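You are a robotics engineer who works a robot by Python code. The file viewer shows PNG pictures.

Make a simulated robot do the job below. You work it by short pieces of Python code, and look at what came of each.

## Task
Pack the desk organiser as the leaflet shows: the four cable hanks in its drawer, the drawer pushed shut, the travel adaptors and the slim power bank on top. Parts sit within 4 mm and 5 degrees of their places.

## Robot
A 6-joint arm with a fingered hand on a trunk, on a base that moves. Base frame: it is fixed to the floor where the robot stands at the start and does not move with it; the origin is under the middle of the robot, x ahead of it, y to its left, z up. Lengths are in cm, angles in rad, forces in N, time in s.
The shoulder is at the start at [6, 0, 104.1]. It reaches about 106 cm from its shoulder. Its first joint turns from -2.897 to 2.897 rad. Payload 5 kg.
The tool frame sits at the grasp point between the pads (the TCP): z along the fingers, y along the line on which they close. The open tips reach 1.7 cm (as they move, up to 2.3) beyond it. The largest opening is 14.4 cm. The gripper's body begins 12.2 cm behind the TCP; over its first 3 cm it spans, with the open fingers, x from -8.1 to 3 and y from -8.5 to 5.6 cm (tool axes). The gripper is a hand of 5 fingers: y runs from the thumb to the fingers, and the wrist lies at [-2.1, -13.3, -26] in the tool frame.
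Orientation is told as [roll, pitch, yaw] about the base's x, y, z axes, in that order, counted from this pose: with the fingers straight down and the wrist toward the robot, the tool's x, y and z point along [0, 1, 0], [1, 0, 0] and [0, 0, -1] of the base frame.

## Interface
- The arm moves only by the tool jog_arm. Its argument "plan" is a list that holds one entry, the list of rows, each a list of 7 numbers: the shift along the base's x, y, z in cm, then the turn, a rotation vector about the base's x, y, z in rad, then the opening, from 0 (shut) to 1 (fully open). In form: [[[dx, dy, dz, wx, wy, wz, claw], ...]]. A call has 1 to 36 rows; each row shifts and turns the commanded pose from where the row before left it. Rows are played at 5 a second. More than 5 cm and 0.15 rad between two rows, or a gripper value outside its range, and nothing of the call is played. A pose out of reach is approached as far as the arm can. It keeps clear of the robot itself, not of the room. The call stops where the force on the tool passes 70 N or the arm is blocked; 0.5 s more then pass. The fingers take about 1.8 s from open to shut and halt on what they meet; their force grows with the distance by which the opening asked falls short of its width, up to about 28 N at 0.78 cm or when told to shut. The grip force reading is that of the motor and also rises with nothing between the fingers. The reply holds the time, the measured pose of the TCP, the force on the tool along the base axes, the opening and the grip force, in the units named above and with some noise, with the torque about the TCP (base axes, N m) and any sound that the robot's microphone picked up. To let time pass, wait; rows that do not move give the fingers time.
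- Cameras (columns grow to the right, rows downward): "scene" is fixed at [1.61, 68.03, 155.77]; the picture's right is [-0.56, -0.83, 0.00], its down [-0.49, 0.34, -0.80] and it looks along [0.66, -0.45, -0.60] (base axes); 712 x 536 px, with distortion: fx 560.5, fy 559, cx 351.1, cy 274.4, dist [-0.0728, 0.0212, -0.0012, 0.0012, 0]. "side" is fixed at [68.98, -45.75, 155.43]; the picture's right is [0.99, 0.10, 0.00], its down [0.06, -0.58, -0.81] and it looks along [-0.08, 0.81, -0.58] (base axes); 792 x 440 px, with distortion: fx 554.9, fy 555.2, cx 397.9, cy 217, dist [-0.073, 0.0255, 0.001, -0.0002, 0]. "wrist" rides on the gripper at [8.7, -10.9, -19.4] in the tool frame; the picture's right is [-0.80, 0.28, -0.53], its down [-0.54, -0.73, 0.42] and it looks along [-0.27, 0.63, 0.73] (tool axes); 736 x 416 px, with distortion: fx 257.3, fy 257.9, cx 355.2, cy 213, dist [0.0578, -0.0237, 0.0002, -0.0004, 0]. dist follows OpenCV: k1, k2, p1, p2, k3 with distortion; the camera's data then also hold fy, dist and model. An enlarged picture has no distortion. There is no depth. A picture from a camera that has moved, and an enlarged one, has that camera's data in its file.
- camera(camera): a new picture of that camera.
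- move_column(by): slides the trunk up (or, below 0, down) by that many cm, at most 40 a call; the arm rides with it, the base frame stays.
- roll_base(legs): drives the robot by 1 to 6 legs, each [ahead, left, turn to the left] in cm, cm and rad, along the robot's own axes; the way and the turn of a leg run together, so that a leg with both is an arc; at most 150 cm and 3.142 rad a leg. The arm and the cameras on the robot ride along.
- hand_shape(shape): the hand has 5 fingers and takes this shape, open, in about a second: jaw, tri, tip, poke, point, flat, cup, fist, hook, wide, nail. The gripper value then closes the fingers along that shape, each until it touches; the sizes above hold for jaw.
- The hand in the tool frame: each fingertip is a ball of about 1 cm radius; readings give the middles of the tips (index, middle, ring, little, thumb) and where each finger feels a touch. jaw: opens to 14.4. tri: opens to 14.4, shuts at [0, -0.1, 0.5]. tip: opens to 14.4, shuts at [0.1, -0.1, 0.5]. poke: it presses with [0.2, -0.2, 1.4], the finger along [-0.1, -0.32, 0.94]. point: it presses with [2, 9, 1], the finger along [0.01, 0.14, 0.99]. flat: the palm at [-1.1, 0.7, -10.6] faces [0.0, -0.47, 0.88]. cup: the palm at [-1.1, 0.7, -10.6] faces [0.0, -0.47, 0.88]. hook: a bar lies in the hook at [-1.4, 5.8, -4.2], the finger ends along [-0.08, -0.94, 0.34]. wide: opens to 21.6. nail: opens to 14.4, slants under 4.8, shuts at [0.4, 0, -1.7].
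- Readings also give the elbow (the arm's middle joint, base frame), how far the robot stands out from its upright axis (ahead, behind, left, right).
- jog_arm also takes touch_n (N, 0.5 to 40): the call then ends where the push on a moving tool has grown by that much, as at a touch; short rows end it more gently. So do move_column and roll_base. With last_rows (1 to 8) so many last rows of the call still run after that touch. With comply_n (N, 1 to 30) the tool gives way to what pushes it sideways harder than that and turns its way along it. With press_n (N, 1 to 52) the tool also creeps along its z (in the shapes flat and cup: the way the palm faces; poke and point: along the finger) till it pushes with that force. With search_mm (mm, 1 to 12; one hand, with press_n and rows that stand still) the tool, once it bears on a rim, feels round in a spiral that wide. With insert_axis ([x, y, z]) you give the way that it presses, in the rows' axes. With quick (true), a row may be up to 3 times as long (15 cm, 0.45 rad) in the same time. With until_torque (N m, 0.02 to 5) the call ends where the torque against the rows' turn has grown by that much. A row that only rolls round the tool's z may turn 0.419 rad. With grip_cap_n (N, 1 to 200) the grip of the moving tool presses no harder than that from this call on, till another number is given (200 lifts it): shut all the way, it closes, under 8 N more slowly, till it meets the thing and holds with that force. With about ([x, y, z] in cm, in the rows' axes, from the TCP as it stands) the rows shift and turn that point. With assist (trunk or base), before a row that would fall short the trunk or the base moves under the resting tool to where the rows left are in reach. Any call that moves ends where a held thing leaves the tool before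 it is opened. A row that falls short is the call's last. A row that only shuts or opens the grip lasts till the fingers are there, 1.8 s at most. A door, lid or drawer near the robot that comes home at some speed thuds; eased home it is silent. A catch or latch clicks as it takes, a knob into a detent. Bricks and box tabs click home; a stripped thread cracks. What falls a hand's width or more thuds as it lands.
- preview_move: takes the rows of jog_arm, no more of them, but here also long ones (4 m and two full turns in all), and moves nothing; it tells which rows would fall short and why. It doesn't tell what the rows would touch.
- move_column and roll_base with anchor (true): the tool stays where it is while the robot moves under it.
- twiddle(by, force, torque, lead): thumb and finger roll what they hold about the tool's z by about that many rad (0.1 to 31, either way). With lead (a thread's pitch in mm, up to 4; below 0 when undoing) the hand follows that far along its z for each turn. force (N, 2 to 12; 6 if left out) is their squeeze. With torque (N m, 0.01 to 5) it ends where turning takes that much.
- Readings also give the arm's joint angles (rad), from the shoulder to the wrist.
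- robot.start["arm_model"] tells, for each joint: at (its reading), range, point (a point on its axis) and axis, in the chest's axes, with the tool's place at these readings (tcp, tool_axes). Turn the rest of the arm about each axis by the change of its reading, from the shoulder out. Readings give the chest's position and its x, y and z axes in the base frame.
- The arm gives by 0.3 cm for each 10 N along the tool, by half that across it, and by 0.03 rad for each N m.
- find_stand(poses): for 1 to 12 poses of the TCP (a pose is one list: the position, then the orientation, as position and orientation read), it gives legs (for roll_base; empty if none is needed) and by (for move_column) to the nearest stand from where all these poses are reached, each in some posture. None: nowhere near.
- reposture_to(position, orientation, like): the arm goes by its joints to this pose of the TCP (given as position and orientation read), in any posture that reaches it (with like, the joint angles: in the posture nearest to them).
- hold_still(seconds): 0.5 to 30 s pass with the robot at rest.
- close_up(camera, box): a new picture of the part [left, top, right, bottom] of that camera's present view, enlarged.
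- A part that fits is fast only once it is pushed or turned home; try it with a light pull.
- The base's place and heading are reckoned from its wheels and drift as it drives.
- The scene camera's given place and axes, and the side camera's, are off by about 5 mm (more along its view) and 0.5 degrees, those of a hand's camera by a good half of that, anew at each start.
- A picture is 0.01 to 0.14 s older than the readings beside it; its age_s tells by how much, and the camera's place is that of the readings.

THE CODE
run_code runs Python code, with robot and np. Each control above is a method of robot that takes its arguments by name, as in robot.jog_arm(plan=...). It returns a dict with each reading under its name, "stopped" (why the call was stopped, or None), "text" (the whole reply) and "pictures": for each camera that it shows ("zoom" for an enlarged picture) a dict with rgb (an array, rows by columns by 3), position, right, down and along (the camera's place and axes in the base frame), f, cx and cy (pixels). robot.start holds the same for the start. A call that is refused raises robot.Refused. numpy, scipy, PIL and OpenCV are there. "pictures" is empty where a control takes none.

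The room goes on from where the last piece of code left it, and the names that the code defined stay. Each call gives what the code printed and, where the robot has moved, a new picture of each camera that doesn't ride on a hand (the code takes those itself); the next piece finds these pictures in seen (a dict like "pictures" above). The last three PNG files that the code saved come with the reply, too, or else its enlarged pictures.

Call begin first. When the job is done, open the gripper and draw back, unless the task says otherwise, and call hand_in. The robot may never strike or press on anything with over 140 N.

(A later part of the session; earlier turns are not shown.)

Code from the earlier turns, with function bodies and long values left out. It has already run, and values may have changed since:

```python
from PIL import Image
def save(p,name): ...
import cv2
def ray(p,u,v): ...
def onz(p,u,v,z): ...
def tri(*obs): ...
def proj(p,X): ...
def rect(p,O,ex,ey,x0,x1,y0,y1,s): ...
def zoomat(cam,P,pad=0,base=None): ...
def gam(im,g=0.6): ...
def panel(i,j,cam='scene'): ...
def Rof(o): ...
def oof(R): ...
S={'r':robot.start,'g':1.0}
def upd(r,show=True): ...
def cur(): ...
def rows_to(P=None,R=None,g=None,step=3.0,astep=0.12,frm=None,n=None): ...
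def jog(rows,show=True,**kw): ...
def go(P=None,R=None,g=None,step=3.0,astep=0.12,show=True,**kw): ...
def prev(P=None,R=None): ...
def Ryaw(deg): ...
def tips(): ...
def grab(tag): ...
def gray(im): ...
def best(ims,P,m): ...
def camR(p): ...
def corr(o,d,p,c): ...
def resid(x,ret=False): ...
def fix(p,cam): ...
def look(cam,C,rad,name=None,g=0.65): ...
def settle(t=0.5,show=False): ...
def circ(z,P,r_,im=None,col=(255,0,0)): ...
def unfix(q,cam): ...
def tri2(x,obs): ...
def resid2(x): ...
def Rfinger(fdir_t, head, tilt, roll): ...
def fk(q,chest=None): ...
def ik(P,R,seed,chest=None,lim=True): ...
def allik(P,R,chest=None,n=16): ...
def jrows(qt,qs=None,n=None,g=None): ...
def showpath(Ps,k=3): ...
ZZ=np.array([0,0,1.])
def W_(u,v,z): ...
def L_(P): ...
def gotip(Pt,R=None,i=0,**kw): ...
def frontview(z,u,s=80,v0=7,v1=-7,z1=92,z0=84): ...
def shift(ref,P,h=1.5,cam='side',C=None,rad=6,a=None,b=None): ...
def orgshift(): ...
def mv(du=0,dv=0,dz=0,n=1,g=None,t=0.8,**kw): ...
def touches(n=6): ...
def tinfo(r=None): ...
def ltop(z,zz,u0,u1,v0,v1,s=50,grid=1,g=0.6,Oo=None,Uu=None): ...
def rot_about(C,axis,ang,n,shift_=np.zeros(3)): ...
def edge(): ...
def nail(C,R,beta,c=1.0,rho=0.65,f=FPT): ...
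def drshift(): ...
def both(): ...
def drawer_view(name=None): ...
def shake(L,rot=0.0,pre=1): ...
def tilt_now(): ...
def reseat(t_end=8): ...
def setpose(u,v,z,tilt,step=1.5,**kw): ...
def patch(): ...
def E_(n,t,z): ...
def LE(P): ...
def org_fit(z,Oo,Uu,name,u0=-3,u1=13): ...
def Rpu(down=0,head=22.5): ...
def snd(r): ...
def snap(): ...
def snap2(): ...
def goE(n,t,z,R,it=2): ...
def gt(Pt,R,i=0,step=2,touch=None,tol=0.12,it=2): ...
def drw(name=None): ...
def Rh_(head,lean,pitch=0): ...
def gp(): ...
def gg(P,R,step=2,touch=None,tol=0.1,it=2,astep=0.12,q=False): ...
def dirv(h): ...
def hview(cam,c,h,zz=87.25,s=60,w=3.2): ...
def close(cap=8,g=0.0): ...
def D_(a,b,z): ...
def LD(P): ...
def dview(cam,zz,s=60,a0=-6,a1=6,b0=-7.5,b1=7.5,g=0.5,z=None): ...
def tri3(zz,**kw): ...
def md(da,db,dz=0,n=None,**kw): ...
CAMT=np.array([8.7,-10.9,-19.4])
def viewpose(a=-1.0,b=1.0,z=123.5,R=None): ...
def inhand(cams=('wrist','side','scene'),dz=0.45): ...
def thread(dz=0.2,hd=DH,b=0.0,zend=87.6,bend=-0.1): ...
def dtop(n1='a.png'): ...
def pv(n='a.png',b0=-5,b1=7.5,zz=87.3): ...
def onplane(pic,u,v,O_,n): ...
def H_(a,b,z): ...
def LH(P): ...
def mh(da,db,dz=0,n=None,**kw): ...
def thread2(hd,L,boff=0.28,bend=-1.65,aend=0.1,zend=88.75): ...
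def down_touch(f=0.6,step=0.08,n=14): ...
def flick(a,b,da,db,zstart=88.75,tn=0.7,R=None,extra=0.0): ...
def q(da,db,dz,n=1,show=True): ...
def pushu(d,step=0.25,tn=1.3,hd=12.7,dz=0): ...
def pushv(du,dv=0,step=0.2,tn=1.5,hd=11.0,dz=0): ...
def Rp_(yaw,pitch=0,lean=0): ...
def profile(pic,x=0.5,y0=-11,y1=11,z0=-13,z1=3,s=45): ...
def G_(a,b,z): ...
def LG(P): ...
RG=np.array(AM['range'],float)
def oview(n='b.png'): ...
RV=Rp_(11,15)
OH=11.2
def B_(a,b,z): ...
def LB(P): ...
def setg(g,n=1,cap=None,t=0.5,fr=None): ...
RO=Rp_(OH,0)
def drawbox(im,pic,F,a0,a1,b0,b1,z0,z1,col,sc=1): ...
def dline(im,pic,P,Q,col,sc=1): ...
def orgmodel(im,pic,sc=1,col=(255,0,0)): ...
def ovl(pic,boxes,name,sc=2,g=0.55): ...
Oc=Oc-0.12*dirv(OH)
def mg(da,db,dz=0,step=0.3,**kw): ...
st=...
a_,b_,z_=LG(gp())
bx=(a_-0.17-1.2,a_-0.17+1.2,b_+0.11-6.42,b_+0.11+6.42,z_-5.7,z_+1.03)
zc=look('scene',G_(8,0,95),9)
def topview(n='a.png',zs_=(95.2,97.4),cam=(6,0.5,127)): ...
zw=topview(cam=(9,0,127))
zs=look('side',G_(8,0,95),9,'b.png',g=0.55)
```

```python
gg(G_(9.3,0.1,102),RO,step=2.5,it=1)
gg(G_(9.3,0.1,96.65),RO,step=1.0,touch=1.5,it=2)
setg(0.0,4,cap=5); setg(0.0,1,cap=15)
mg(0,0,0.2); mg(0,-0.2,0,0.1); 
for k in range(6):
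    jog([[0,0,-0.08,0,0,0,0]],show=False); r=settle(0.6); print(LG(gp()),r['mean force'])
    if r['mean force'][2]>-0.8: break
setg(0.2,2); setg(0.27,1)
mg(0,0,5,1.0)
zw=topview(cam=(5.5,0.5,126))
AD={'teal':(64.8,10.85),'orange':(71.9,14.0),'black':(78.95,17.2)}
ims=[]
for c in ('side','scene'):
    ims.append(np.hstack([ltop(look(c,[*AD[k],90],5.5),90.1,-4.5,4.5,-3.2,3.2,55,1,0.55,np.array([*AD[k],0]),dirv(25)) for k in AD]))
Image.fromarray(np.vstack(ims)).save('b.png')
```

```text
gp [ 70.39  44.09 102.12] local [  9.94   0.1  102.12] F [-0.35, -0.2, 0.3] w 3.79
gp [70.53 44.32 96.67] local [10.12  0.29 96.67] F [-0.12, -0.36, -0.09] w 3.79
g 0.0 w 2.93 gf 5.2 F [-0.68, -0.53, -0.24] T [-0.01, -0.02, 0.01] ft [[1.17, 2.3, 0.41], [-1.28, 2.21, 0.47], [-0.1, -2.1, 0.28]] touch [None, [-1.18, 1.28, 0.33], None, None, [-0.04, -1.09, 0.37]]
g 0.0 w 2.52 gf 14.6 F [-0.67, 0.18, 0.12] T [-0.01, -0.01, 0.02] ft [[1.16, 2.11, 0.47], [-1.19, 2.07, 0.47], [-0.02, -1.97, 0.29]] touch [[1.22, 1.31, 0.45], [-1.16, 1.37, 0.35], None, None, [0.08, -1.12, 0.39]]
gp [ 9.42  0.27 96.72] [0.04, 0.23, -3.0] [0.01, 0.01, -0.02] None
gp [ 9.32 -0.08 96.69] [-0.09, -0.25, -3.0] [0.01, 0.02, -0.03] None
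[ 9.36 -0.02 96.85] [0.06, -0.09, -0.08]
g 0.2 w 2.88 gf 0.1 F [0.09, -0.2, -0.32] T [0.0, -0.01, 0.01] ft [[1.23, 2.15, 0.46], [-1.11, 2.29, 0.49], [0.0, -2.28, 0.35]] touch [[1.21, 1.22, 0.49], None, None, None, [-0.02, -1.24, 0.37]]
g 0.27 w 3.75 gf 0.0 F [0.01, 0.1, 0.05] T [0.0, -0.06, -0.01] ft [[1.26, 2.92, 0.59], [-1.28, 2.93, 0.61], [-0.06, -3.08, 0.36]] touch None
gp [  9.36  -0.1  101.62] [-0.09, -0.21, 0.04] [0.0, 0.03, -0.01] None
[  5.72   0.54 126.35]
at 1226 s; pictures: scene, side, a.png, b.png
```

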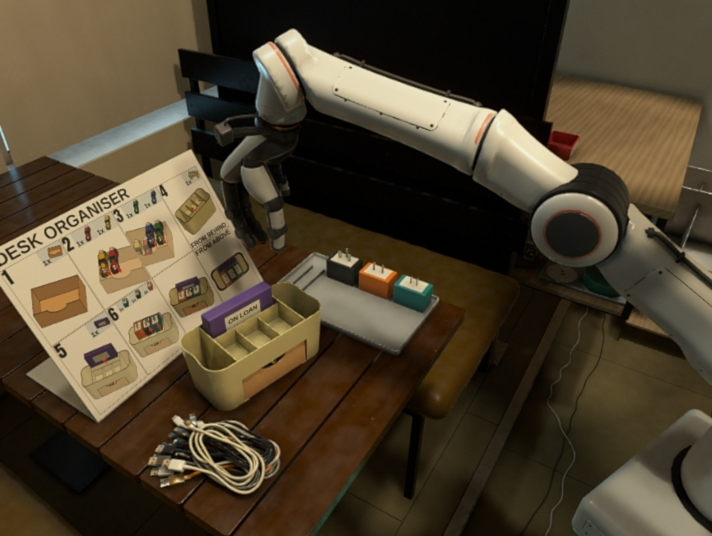

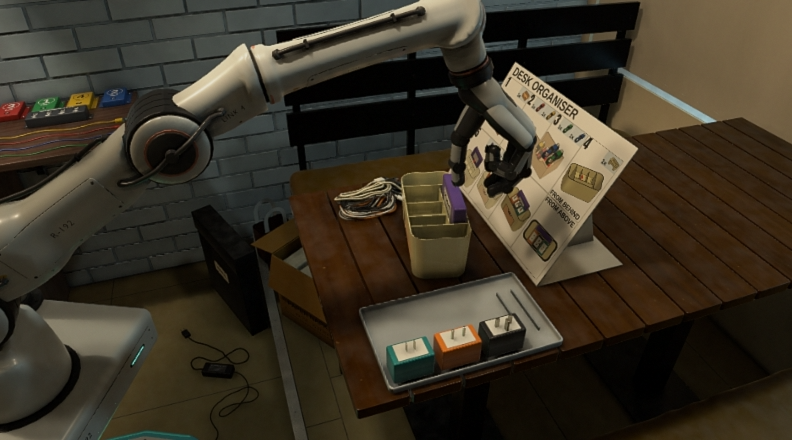

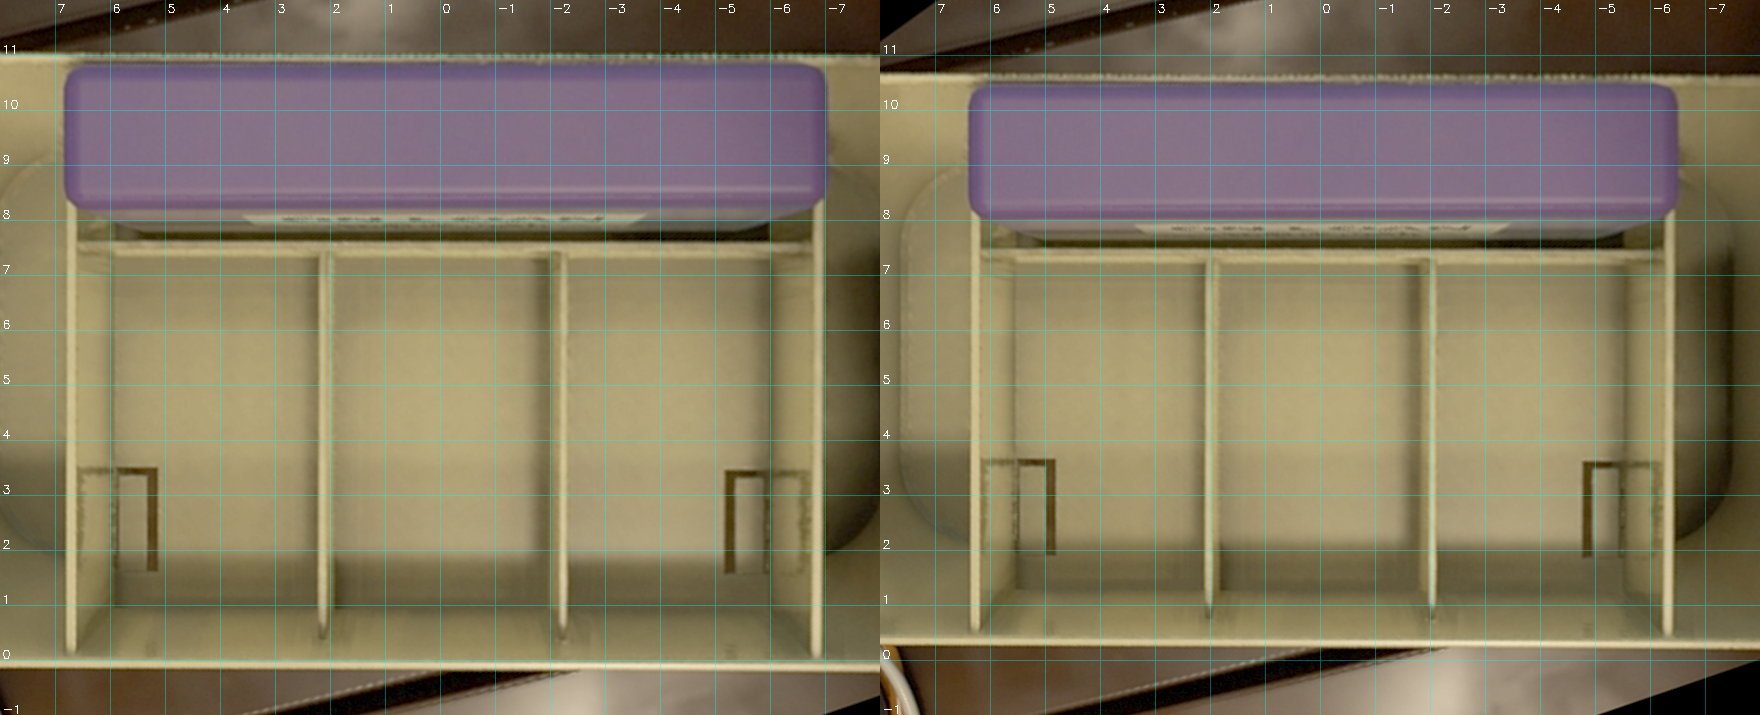

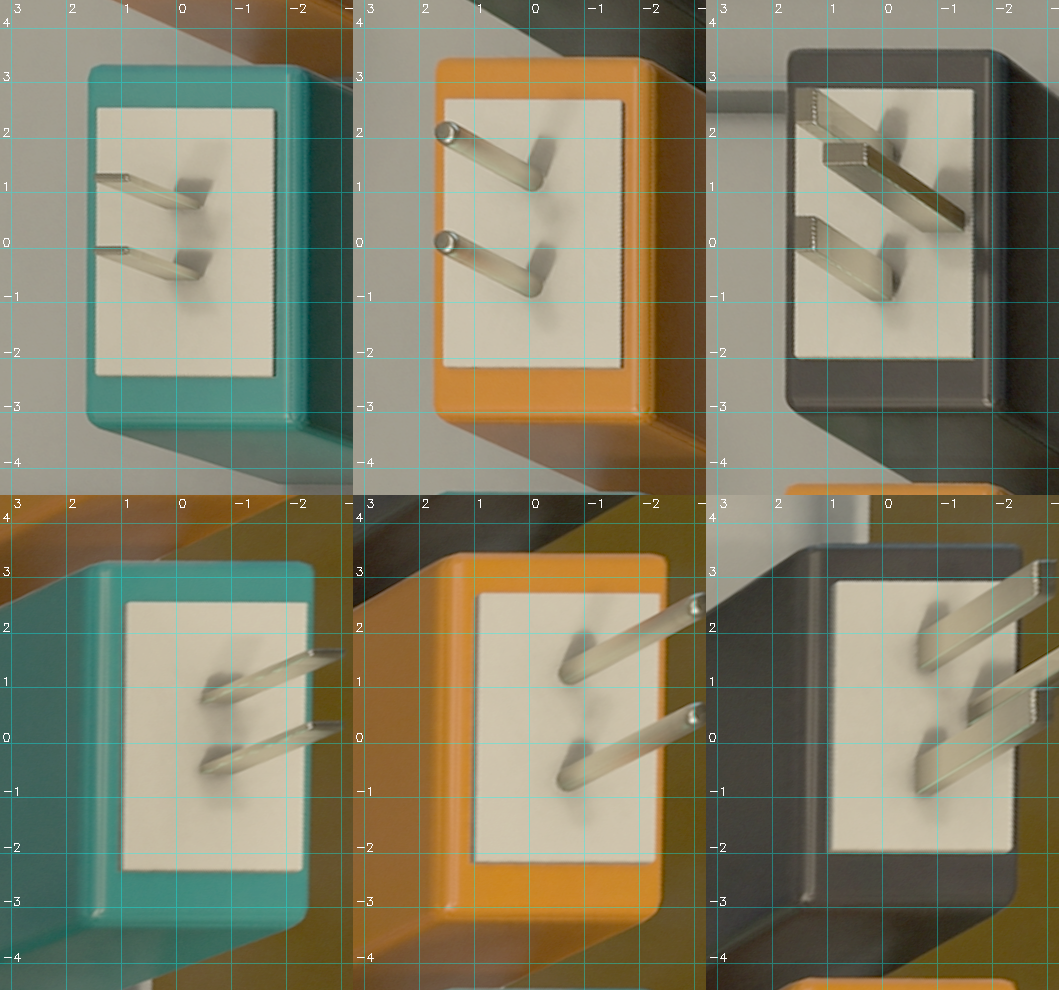

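```python
AH=24.7
AC={'teal':np.array([64.8,10.85,0])+0.0*dirv(25)-0.35*dirv(115),'orange':np.array([71.9,14.0,0])+0.12*dirv(25)-0.3*dirv(115),'black':np.array([78.95,17.2,0])+0.27*dirv(25)-0.28*dirv(115)}
Hc=AC['orange']; h=AH
RA=Rh_(AH,0)
go(g=0.42,show=False)
gg(np.array([70,26,106]),Rh_(70,0),step=3,it=1)
gg(H_(0,-0.1,100),RA,step=3,it=1)
gg(H_(0,-0.1,94),RA,step=2,it=2)
print(S['r']['joint angles'],LH(tips()))
st=gg(H_(0,-0.1,89.6),RA,step=0.8,touch=1.5,it=2)
print(LH(tips()))
z=look('side',H_(0,0,91),7,'a.png',g=0.55); z=look('scene',H_(0,0,91),7,'b.png',g=0.55); zw=look('wrist',H_(0,0,90),6)
Image.fromarray(np.hstack([ltop(zw,90.37,-4.5,4.5,-4.5,4.5,70,1,0.55,Hc,dirv(AH))])).save('c.png')
```

```text
gp [ 69.74  26.12 105.98] local [  5.48 -17.32 105.98] F [0.37, 0.14, -0.03] w 5.66
gp [72.24 13.65 99.86] local [  5.26 -30.04  99.86] F [0.24, 0.02, 0.19] w 5.67
gp [72.27 13.85 93.91] local [  5.33 -29.85  93.91] F [0.02, -0.69, 0.0] w 5.67
[-0.403, 0.621, 0.0, 1.292, -1.127, 1.532, 1.312] [[  1.4   -3.95  93.8 ]
 [ -0.99  -3.98  93.72]
 [ -3.31   0.97 102.35]
 [ -5.09   1.2  103.23]
 [  0.13   4.1   93.98]]
gp [72.1  13.47 89.43] local [  5.09 -30.18  89.43] F [-0.38, -0.12, -0.09] w 5.67
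[[ 1.12 -4.2  89.32]
 [-1.26 -4.26 89.22]
 [-3.66  0.64 97.86]
 [-5.45  0.86 98.74]
 [-0.22  3.82 89.51]]
at 1243 s; pictures: scene, side, a.png, b.png, c.png
```

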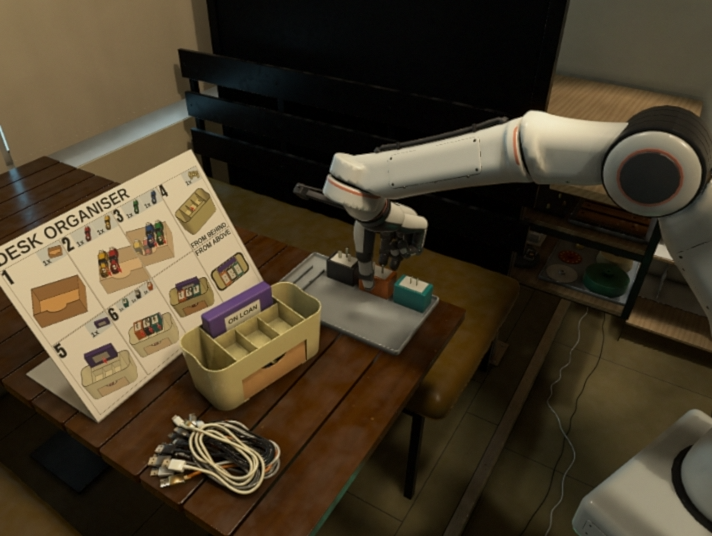

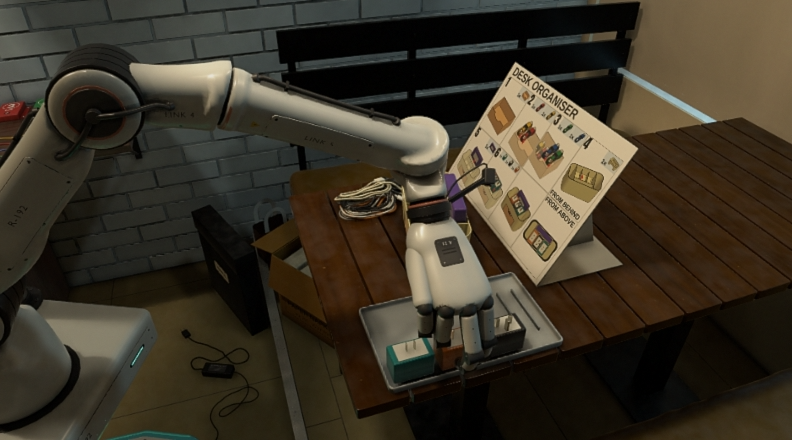

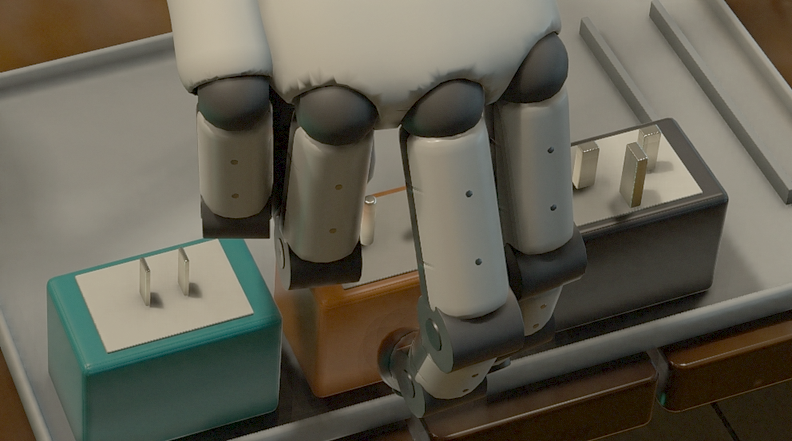

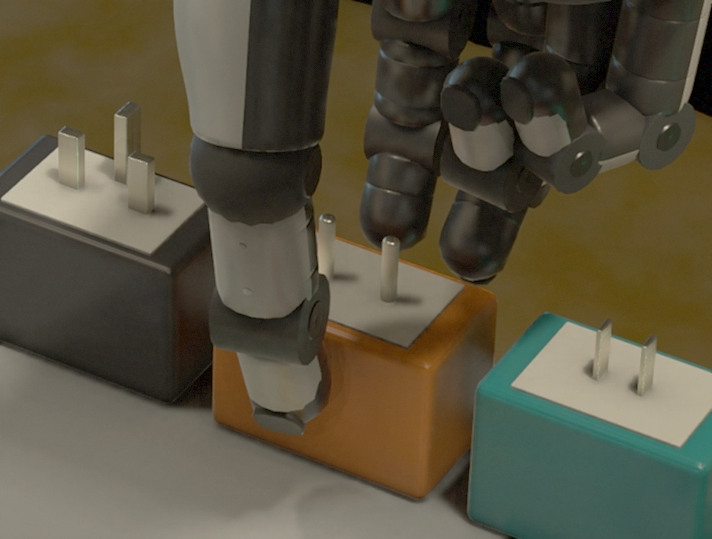

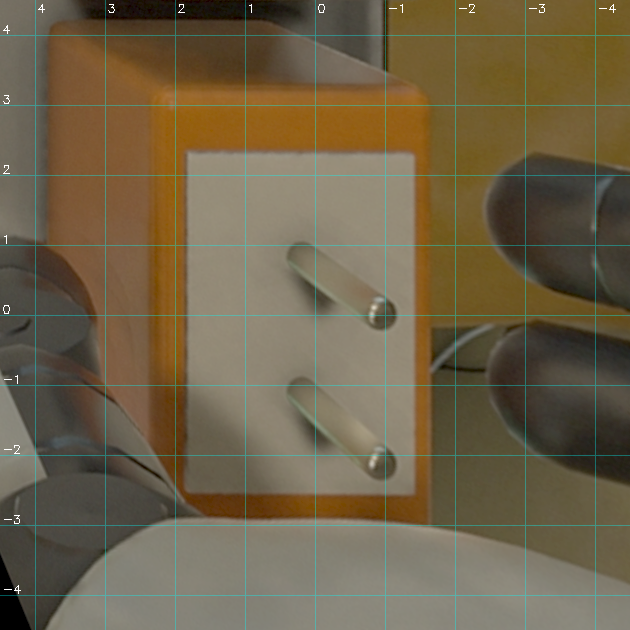

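```python
mh(0.0,0.35,0.12)
setg(0.0,4,cap=4); setg(0.0,1,cap=12)
print(LH(gp())); zg=gp()[2]
jog([[0,0,0.4,0,0,0,0]]*4+[[0,0,1.5,0,0,0,0]]*4,show=False); r=settle(0.8); print(r['width'],r['mean force'],r['wrist_torque'],r.get('touch'))
def inh(dz):
    p,R=cur(); g=gp(); hd=np.degrees(np.arctan2(R[1,0],R[0,0])); zw=look('wrist',g,6)
    return ltop(zw,g[2]+dz,-4.5,4.5,-4.5,4.5,70,1,0.55,np.array([g[0],g[1],0]),dirv(hd))
Image.fromarray(inh(90.37-zg)).save('a.png')
z=look('scene',gp()-[0,0,1],7,'b.png',g=0.55); z=look('side',gp()-[0,0,1],7,'c.png',g=0.55)
```

```text
gp [-0.15  0.37 89.54] [0.05, -0.14, 0.21] None None
g 0.0 w 3.69 gf 4.1 F [0.04, 0.02, -0.15] T [0.02, 0.01, 0.04] ft [[1.21, 2.77, 0.6], [-1.27, 2.83, 0.39], [0.02, -3.0, 0.39]] touch [[1.17, 2.01, 0.62], [-1.29, 1.99, 0.51], None, None, [0.0, -1.98, 0.38]]
g 0.0 w 3.55 gf 12.0 F [-0.14, 0.35, 0.21] T [0.0, 0.0, -0.03] ft [[1.29, 2.72, 0.57], [-1.27, 2.83, 0.39], [0.02, -2.91, 0.43]] touch [[1.27, 2.03, 0.6], [-1.17, 2.04, 0.51], None, None, [0.01, -1.92, 0.35]]
[-0.17  0.37 89.54]
3.58 [0.04, -0.21, -0.69] [0.02, -0.01, 0.01] [[1.29, 1.96, 0.64], [-1.17, 1.97, 0.43], None, None, [-0.02, -2.04, 0.42]]
at 1251 s; pictures: scene, side, a.png, b.png, c.png
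```

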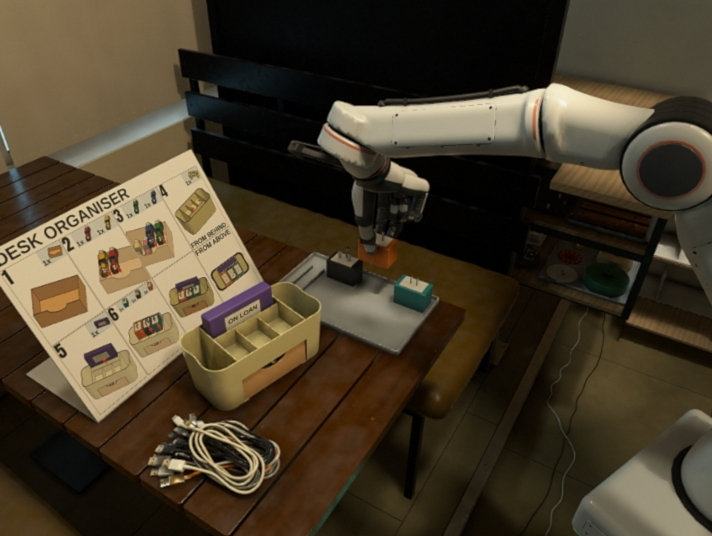

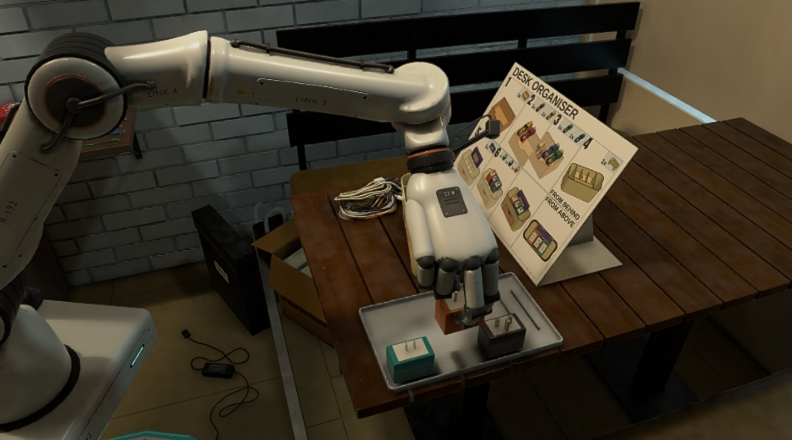

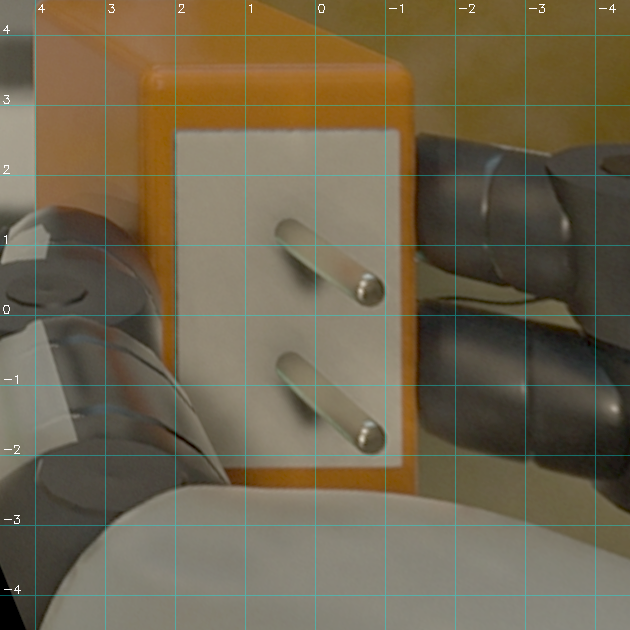

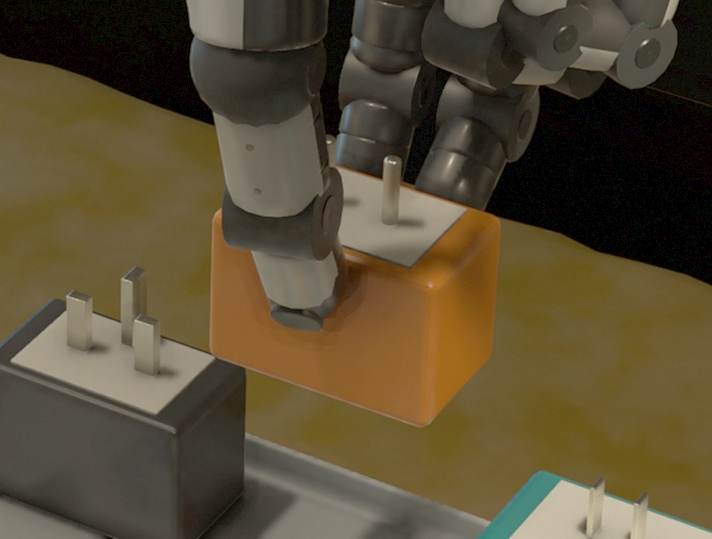

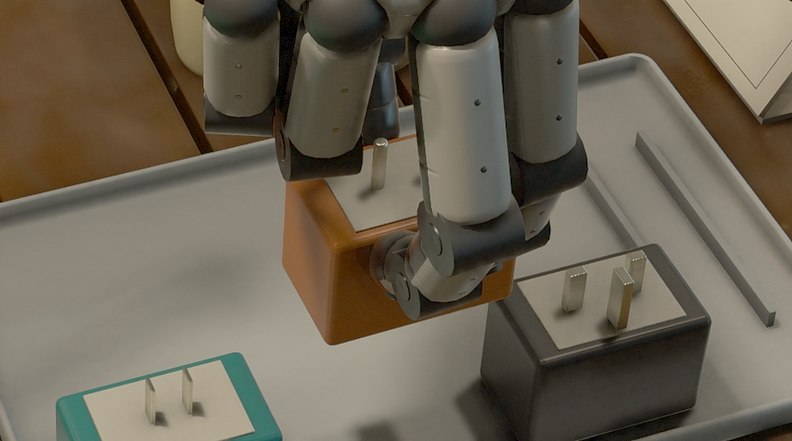

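```python
OH=11.1
RC=Rh_(OH,0)
g0=gp()
gg(np.array([g0[0]-2,g0[1]+3,104]),RA,step=2.5,it=1)
gg(G_(3.9,4.3,103.5),RC,step=2.5,it=1)
gg(G_(3.93,4.3,99.9),RC,step=1.0,touch=1.5,it=2)
print(LG(gp()),S['r']['joint angles'],S['r']['orientation'])
def orgmodel(im,pic,sc=1,col=(255,0,0)):
    for b in (6.83,-6.83): dline(im,pic,G_(0,b,94.95),G_(11,b,94.95),col,sc)
    for b in (2.28,-2.28): dline(im,pic,G_(0,b,93.8),G_(7.64,b,93.8),col,sc)
    dline(im,pic,G_(7.64,-6.85,93.8),G_(7.64,6.85,93.8),col,sc)
    for a in (0,11.02): dline(im,pic,G_(a,-8.5,95.2),G_(a,8.5,95.2),col,sc)
def adview(da=0.1,db=0.0,dzb=-4.14,rad=6.5):
    a_,b_,z_=LG(gp()); bx=(a_+da-3.3,a_+da+3.3,b_+db-2.0,b_+db+2.0,z_+dzb,z_+dzb+4.9)
    C=G_(a_,b_,max(z_+dzb+1,95))
    for c,n in (('side','a.png'),('scene','b.png'),('wrist','c.png')): ovl(look(c,C,rad),[bx],n,sc=2)
adview()
```

```text
gp [ 69.88  17.15 103.81] local [  3.7  -26.12 103.81] F [0.13, 0.34, -0.77] w 3.58
clock: 1255.3
position: [66.29, 35.58, 104.08]
orientation: [0.0, 0.004, -1.287]
ft_force: [-0.5, -0.3, -1.3]
wrist_torque: [0.02, 0.0, 0.03]
width: 3.49
grip_force: 11.5
shape: tri
fingertips: [[1.29, 2.72, 0.57], [-1.3, 2.8, 0.51], [-3.47, -0.62, -9.29], [-5.34, -0.75, -10.0], [0.11, -2.91, 0.37]]
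touch: [[1.36, 2.05, 0.58], [-1.34, 1.96, 0.5], -, -, [0.14, -2.0, 0.37]]
joint angles: [-0.717, 1.094, 0.0, 0.236, -1.812, 2.717, 0.614]
elbow: [30.91, 22.09, 116.65]
out of reach, approached as far as the arm can: row 9 (row 9: the arm is stretched; short by 2.2 cm and 0.017 rad)
joints allow a turn about the tool's z of: [0.0, 0.0]
trunk travel left (down, up): [-45.1, 13.9]
robot x, y, heading: [0.06, 0.18, -0.004]
stands out: [73.0, 31.9, 54.3, 31.9]
chest position: [0.06, 0.14, 104.08]
chest axes: [[1.0, 0.0, -0.0015], [0.0, 1.0, -0.0018], [0.0015, 0.0018, 1.0]]
gp [ 66.32  35.47 103.76] local [  4.13  -7.46 103.76] F [0.09, 0.17, -0.94] w 3.49
clock: 1257.2
position: [66.17, 35.99, 103.89]
orientation: [0.006, 0.007, -1.289]
ft_force: [-0.4, -0.2, -1.3]
wrist_torque: [0.01, 0.0, 0.02]
width: 3.5
grip_force: 11.7
shape: tri
fingertips: [[1.29, 2.72, 0.57], [-1.3, 2.8, 0.51], [-3.47, -0.62, -9.29], [-5.34, -0.75, -10.0], [0.11, -2.91, 0.37]]
touch: [[1.31, 2.05, 0.63], [-1.31, 1.98, 0.55], -, -, [0.07, -1.99, 0.41]]
joint angles: [-0.723, 1.07, 0.0, 0.286, -1.745, 2.655, 0.695]
elbow: [30.67, 21.86, 117.32]
out of reach, approached as far as the arm can: row 1 (row 1: the arm is stretched; short by 0.6 cm and 0.017 rad)
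joints allow a turn about the tool's z of: [0.0, 0.0]
trunk travel left (down, up): [-45.1, 13.9]
robot x, y, heading: [0.06, 0.18, -0.004]
stands out: [72.8, 31.9, 54.5, 31.9]
chest position: [0.13, 0.3, 104.03]
chest axes: [[1.0, 0.0, -0.0014], [0.0, 1.0, -0.0018], [0.0014, 0.0018, 1.0]]
clock: 1258.8
position: [65.95, 36.96, 103.58]
orientation: [0.018, 0.015, -1.295]
ft_force: [0.0, 0.3, 1.0]
wrist_torque: [-0.03, 0.03, 0.0]
width: 3.55
grip_force: 12.3
shape: tri
fingertips: [[1.29, 2.72, 0.57], [-1.11, 2.94, 0.57], [-3.47, -0.62, -9.29], [-5.34, -0.75, -10.0], [0.11, -2.91, 0.37]]
touch: [[1.33, 1.94, 0.62], [-1.18, 2.0, 0.51], -, -, [0.12, -2.01, 0.38]]
joint angles: [-0.735, 1.098, 0.0, 0.25, -1.758, 2.676, 0.698]
elbow: [30.56, 22.28, 116.86]
out of reach, approached as far as the arm can: row 2 (row 2: the arm is stretched; short by 0.6 cm and 0.017 rad)
joints allow a turn about the tool's z of: [0.0, 0.0]
trunk travel left (down, up): [-45.1, 13.9]
robot x, y, heading: [0.06, 0.18, -0.004]
stands out: [72.5, 31.9, 55.3, 31.9]
chest position: [0.14, 0.19, 104.2]
chest axes: [[1.0, 0.0, -0.0014], [0.0, 1.0, -0.0019], [0.0014, 0.0019, 1.0]]
gp [ 65.91  36.98 102.98] local [  4.05  -5.9  102.98] F [-0.37, -0.09, -0.61] w 3.55
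[  3.48  -6.08 102.98] [-0.733, 1.091, 0.0, 0.251, -1.758, 2.676, 0.695] [0.021, 0.017, -1.293]
at 1259 s; pictures: scene, side, a.png, b.png, c.png
```

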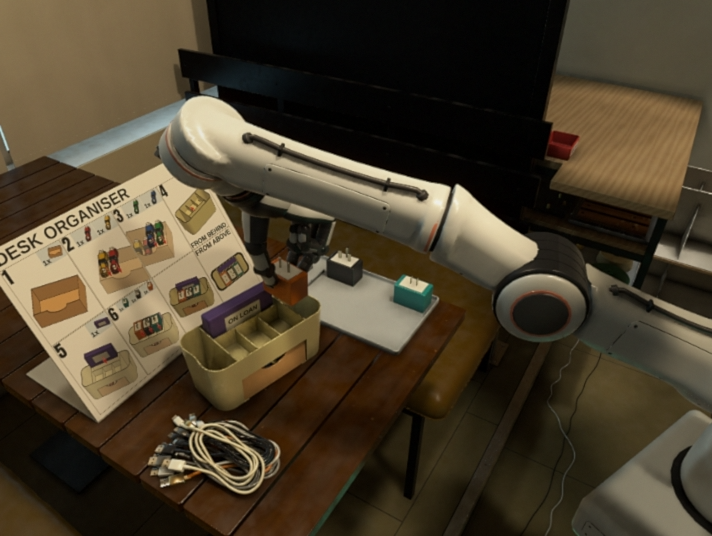

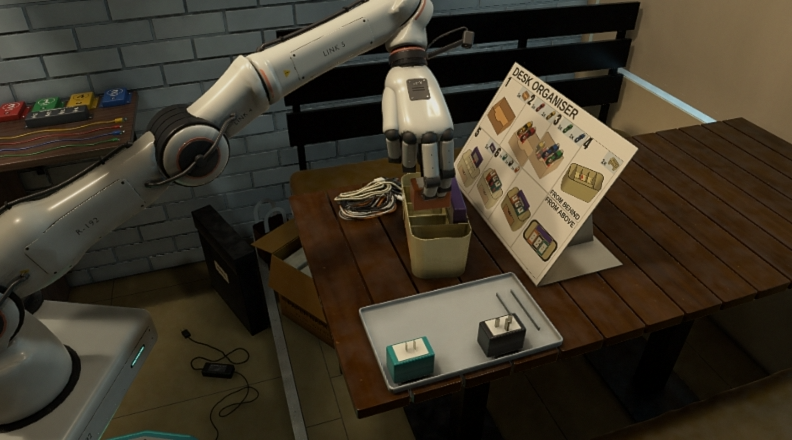

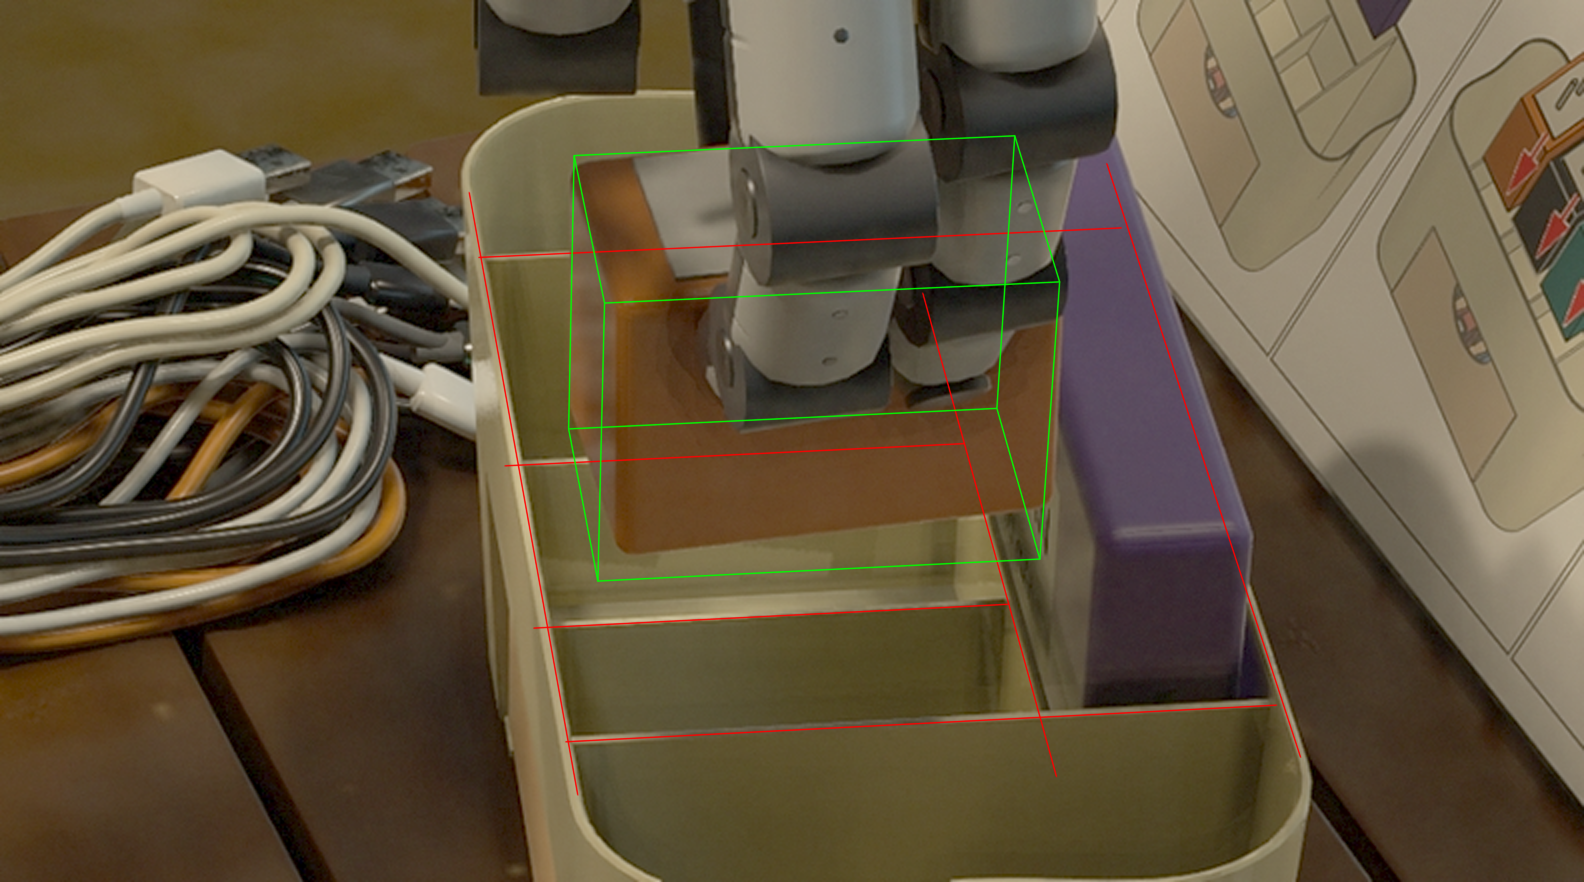

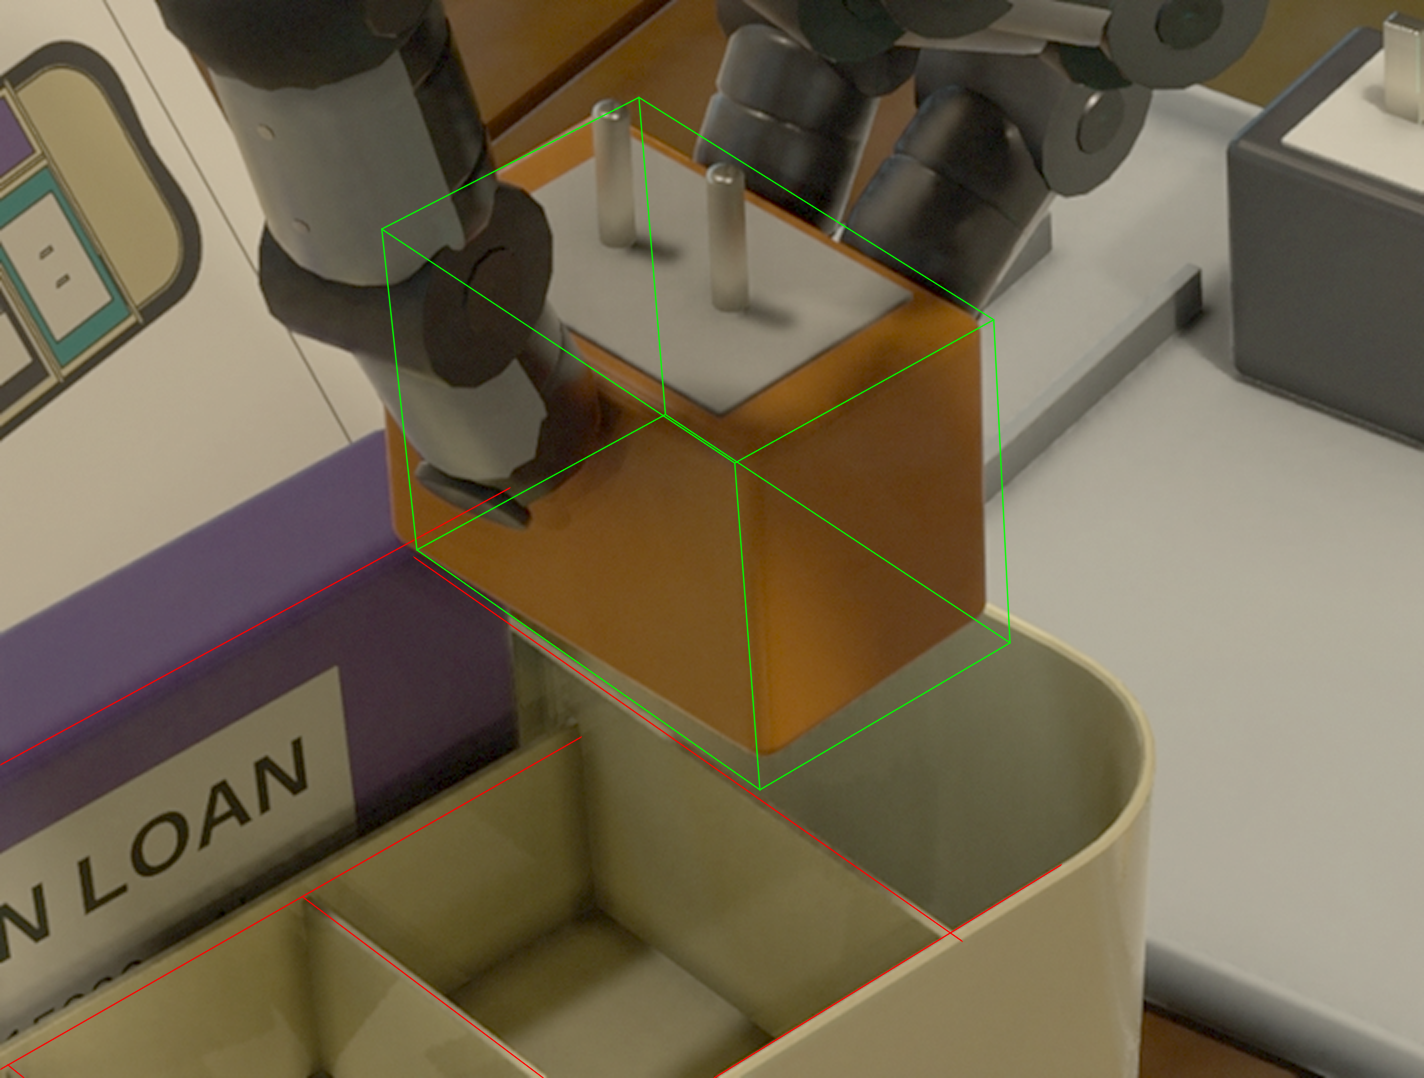

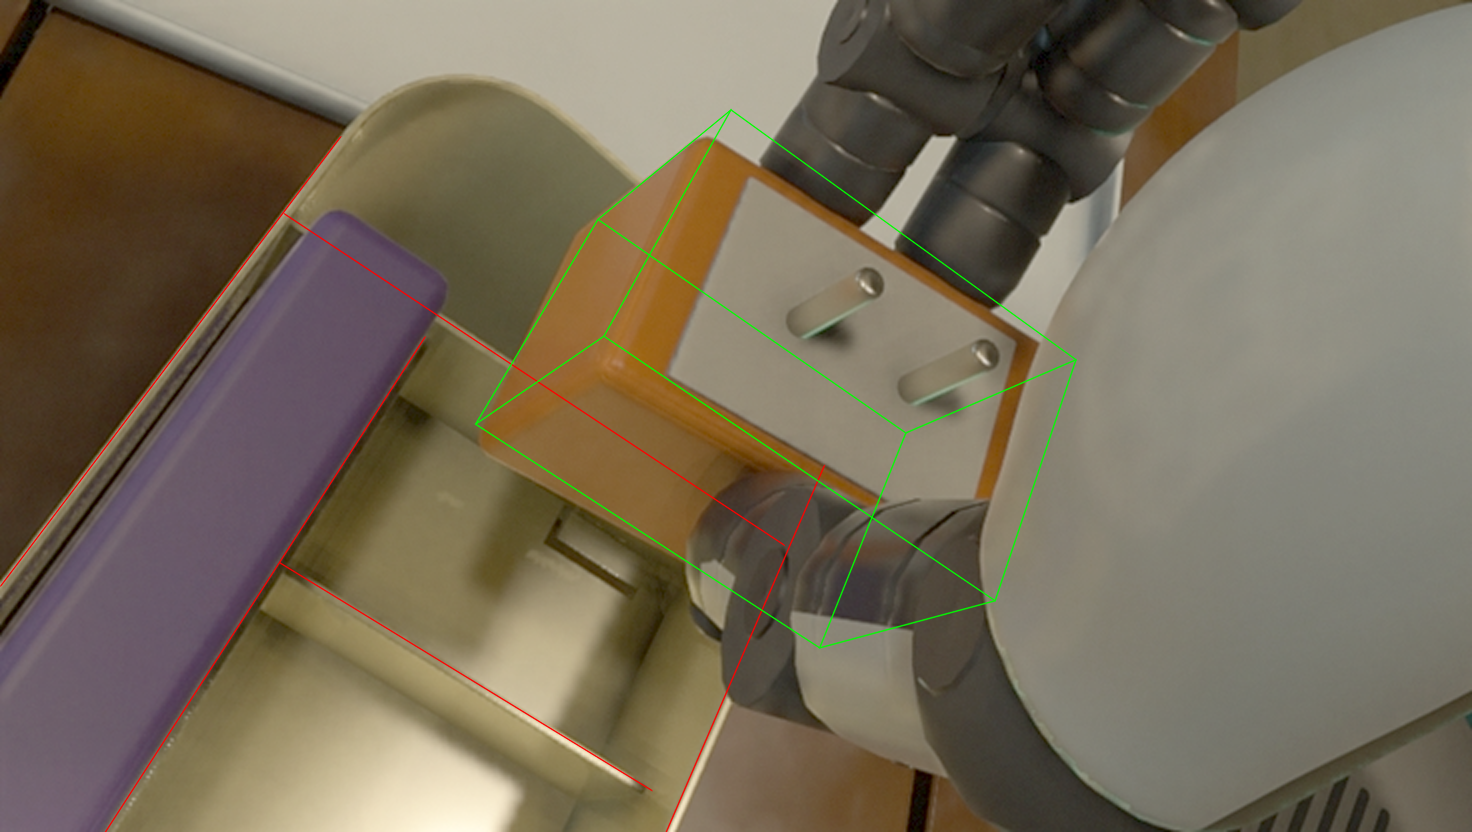

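```python
for P in [G_(3.93,4.57,96.9),G_(3.93,4.57,104),G_(3.93,0,98),G_(3.93,-4.57,96.9)]:
    print(robot.find_stand(poses=[[*map(float,P),0,0,float(np.radians(OH+90))]])['text'][:200])
Pn=np.array([67.5,21.0,0])
gg(np.array([67,29,104]),Rh_(20,0),step=2,it=1)
gg(Pn+[0,0,101],Rh_(AH,0),step=2.5,it=1)
gg(Pn+[0,0,90.4],Rh_(AH,0),step=1.5,touch=2,it=2)
for k in range(12):
    jog([[0,0,-0.12,0,0,0,0]],show=False); r=settle(0.5)
    if r['mean force'][2]>0.2: break
print(gp(),r['mean force'])
setg(0.32,2); setg(0.42,1)
jog([[0,0,2,0,0,0,S['g']]]*7,show=False); settle()
AC['orange']=Pn+0.1*dirv(AH)
print(RG)
```

```text
legs: [[7.5, 7.5, 0.0]]
by: 10.0
legs: [[7.5, 7.5, 0.0]]
by: 10.0
legs: [[7.5, 7.5, 0.0]]
by: 10.0
legs: [[7.5, 7.5, 0.0]]
by: 10.0
gp [ 66.79  29.09 103.91] local [  3.22 -13.8  103.91] F [-0.02, -0.23, -0.57] w 3.57
gp [ 67.75  20.96 101.02] local [  2.43 -21.94 101.02] F [-0.04, 0.07, -0.55] w 3.54
gp [67.43 20.97 90.4 ] local [  2.12 -21.86  90.4 ] F [0.14, 0.34, -1.1] w 3.5
[67.40881493 21.03075709 89.51      ] [-0.52, -0.36, 2.43]
g 0.32 w 4.64 gf 0.0 F [-0.15, -0.36, -0.04] T [-0.02, -0.01, 0.03] ft [[1.21, 3.31, 0.62], [-1.21, 3.29, 0.54], [-0.06, -3.44, 0.35]] touch None
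g 0.42 w 5.79 gf 0.2 F [0.24, 0.02, -0.04] T [-0.03, 0.02, -0.01] ft [[1.19, 4.13, 0.49], [-1.24, 3.98, 0.5], [0.06, -4.01, 0.44]] touch None
[[-2.86234  2.86234]
 [-1.46608  2.05949]
 [ 0.       0.     ]
 [ 0.03491  2.56563]
 [-2.86234  2.86234]
 [-2.86234  2.86234]
 [-3.00197  3.00197]]
at 1284 s; pictures: scene, side
```

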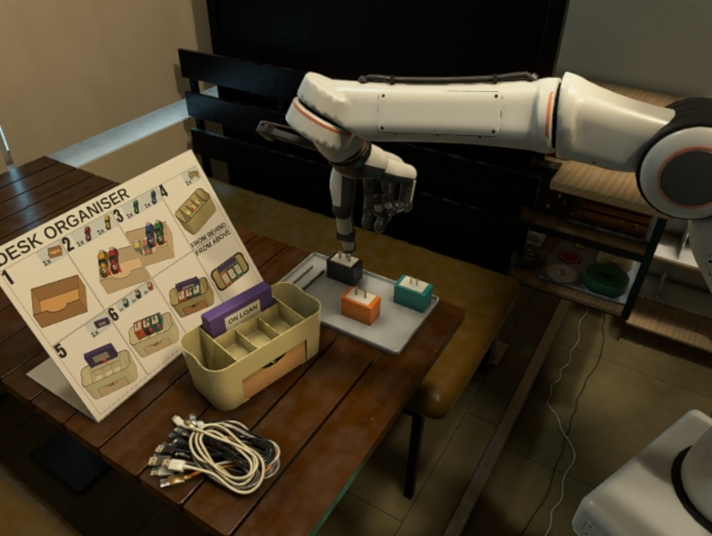

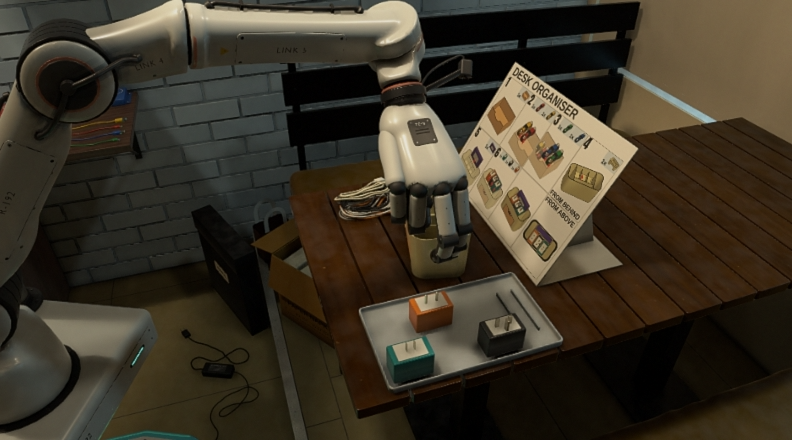

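```python
qq=np.array(S['r']['joint angles']); p,R=cur()
for hd_ in range(25,210,20):
    qq,e=ik(p,Rh_(hd_,0),qq); print(hd_,qq.round(2),round(e,2))
for P,hd_ in [(Pn+[0,0,90],204.7),(AC['teal']+[0,0,90],204.7),(AC['black']+[0,0,92],204.7),(G_(3.93,-4.57,104),191),(G_(3.93,-4.57,96.4),191),(G_(3.93,0,97.4),191),(G_(3.93,4.57,104),191),(G_(3.93,4.57,96.4),191)]:
    q_,e=ik(P,Rh_(hd_,0),qq); print(P.round(0),q_.round(2),round(e,2))
rows=rows_to(p,Rh_(115,0),step=10,astep=0.3)+rows_to(p,Rh_(204.7,0),step=10,astep=0.3,frm=(p,Rh_(115,0)))+rows_to(G_(3.93,4.57,104),Rh_(191,0),step=10,astep=0.3,frm=(p,Rh_(204.7,0)))+rows_to(G_(3.93,4.57,96.4),None,step=10,frm=(G_(3.93,4.57,104),Rh_(191,0)))
print(robot.preview_move(plan=[rows])['text'])
```

```text
25 [-0.54  0.54  0.    1.17 -1.22  1.84  1.16] 0.0
45 [-0.52  0.4   0.    1.39 -1.09  1.47  1.06] 0.0
65 [-0.47  0.29  0.    1.54 -0.92  1.14  0.86] 0.0
85 [-0.4   0.22  0.    1.63 -0.65  0.87  0.49] 0.0
105 [-0.31  0.21  0.    1.65 -0.24  0.75 -0.12] 0.0
125 [-0.22  0.25  0.    1.59  0.13  0.84 -0.81] 0.0
145 [-0.16  0.34  0.    1.47  0.27  1.09 -1.35] 0.0
165 [-0.13  0.47  0.    1.28  0.24  1.41 -1.77] 0.0
185 [-0.12  0.63  0.    1.04  0.1   1.78 -2.15] 0.0
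205 [-0.14  0.84  0.    0.7  -0.16  2.22 -2.58] 0.0
[68. 21. 90.] [-0.14  0.85  0.    1.01  0.05  1.82 -2.55] 0.0
[65. 11. 90.] [ 0.01  0.74  0.    1.2  -0.    1.84 -2.72] 0.0
[79. 17. 92.] [-0.07  1.28  0.    0.21 -0.16  2.21 -2.61] 3.97
[ 66.  39. 104.] [-0.38  0.83  0.    0.72  0.08  1.79 -1.96] 0.0
[66. 39. 96.] [-0.38  0.82  0.    0.92  0.19  1.58 -1.99] 0.0
[65. 43. 97.] [-0.44  0.86  0.    0.82  0.17  1.59 -1.91] 0.0
[ 64.  48. 104.] [-0.5   1.01  0.    0.4   0.03  1.84 -1.8 ] 0.0
[64. 48. 96.] [-0.5   0.93  0.    0.73  0.17  1.57 -1.83] 0.0
every row is in reach
fingertips at the last pose, as now bent (base frame): [[62.3, 51.2, 95.6], [64.7, 51.6, 95.7], [67.9, 47.1, 104.1], [69.5, 47.2, 104.9], [65.0, 43.4, 95.8]]
at 1284 s; pictures: scene, side
```

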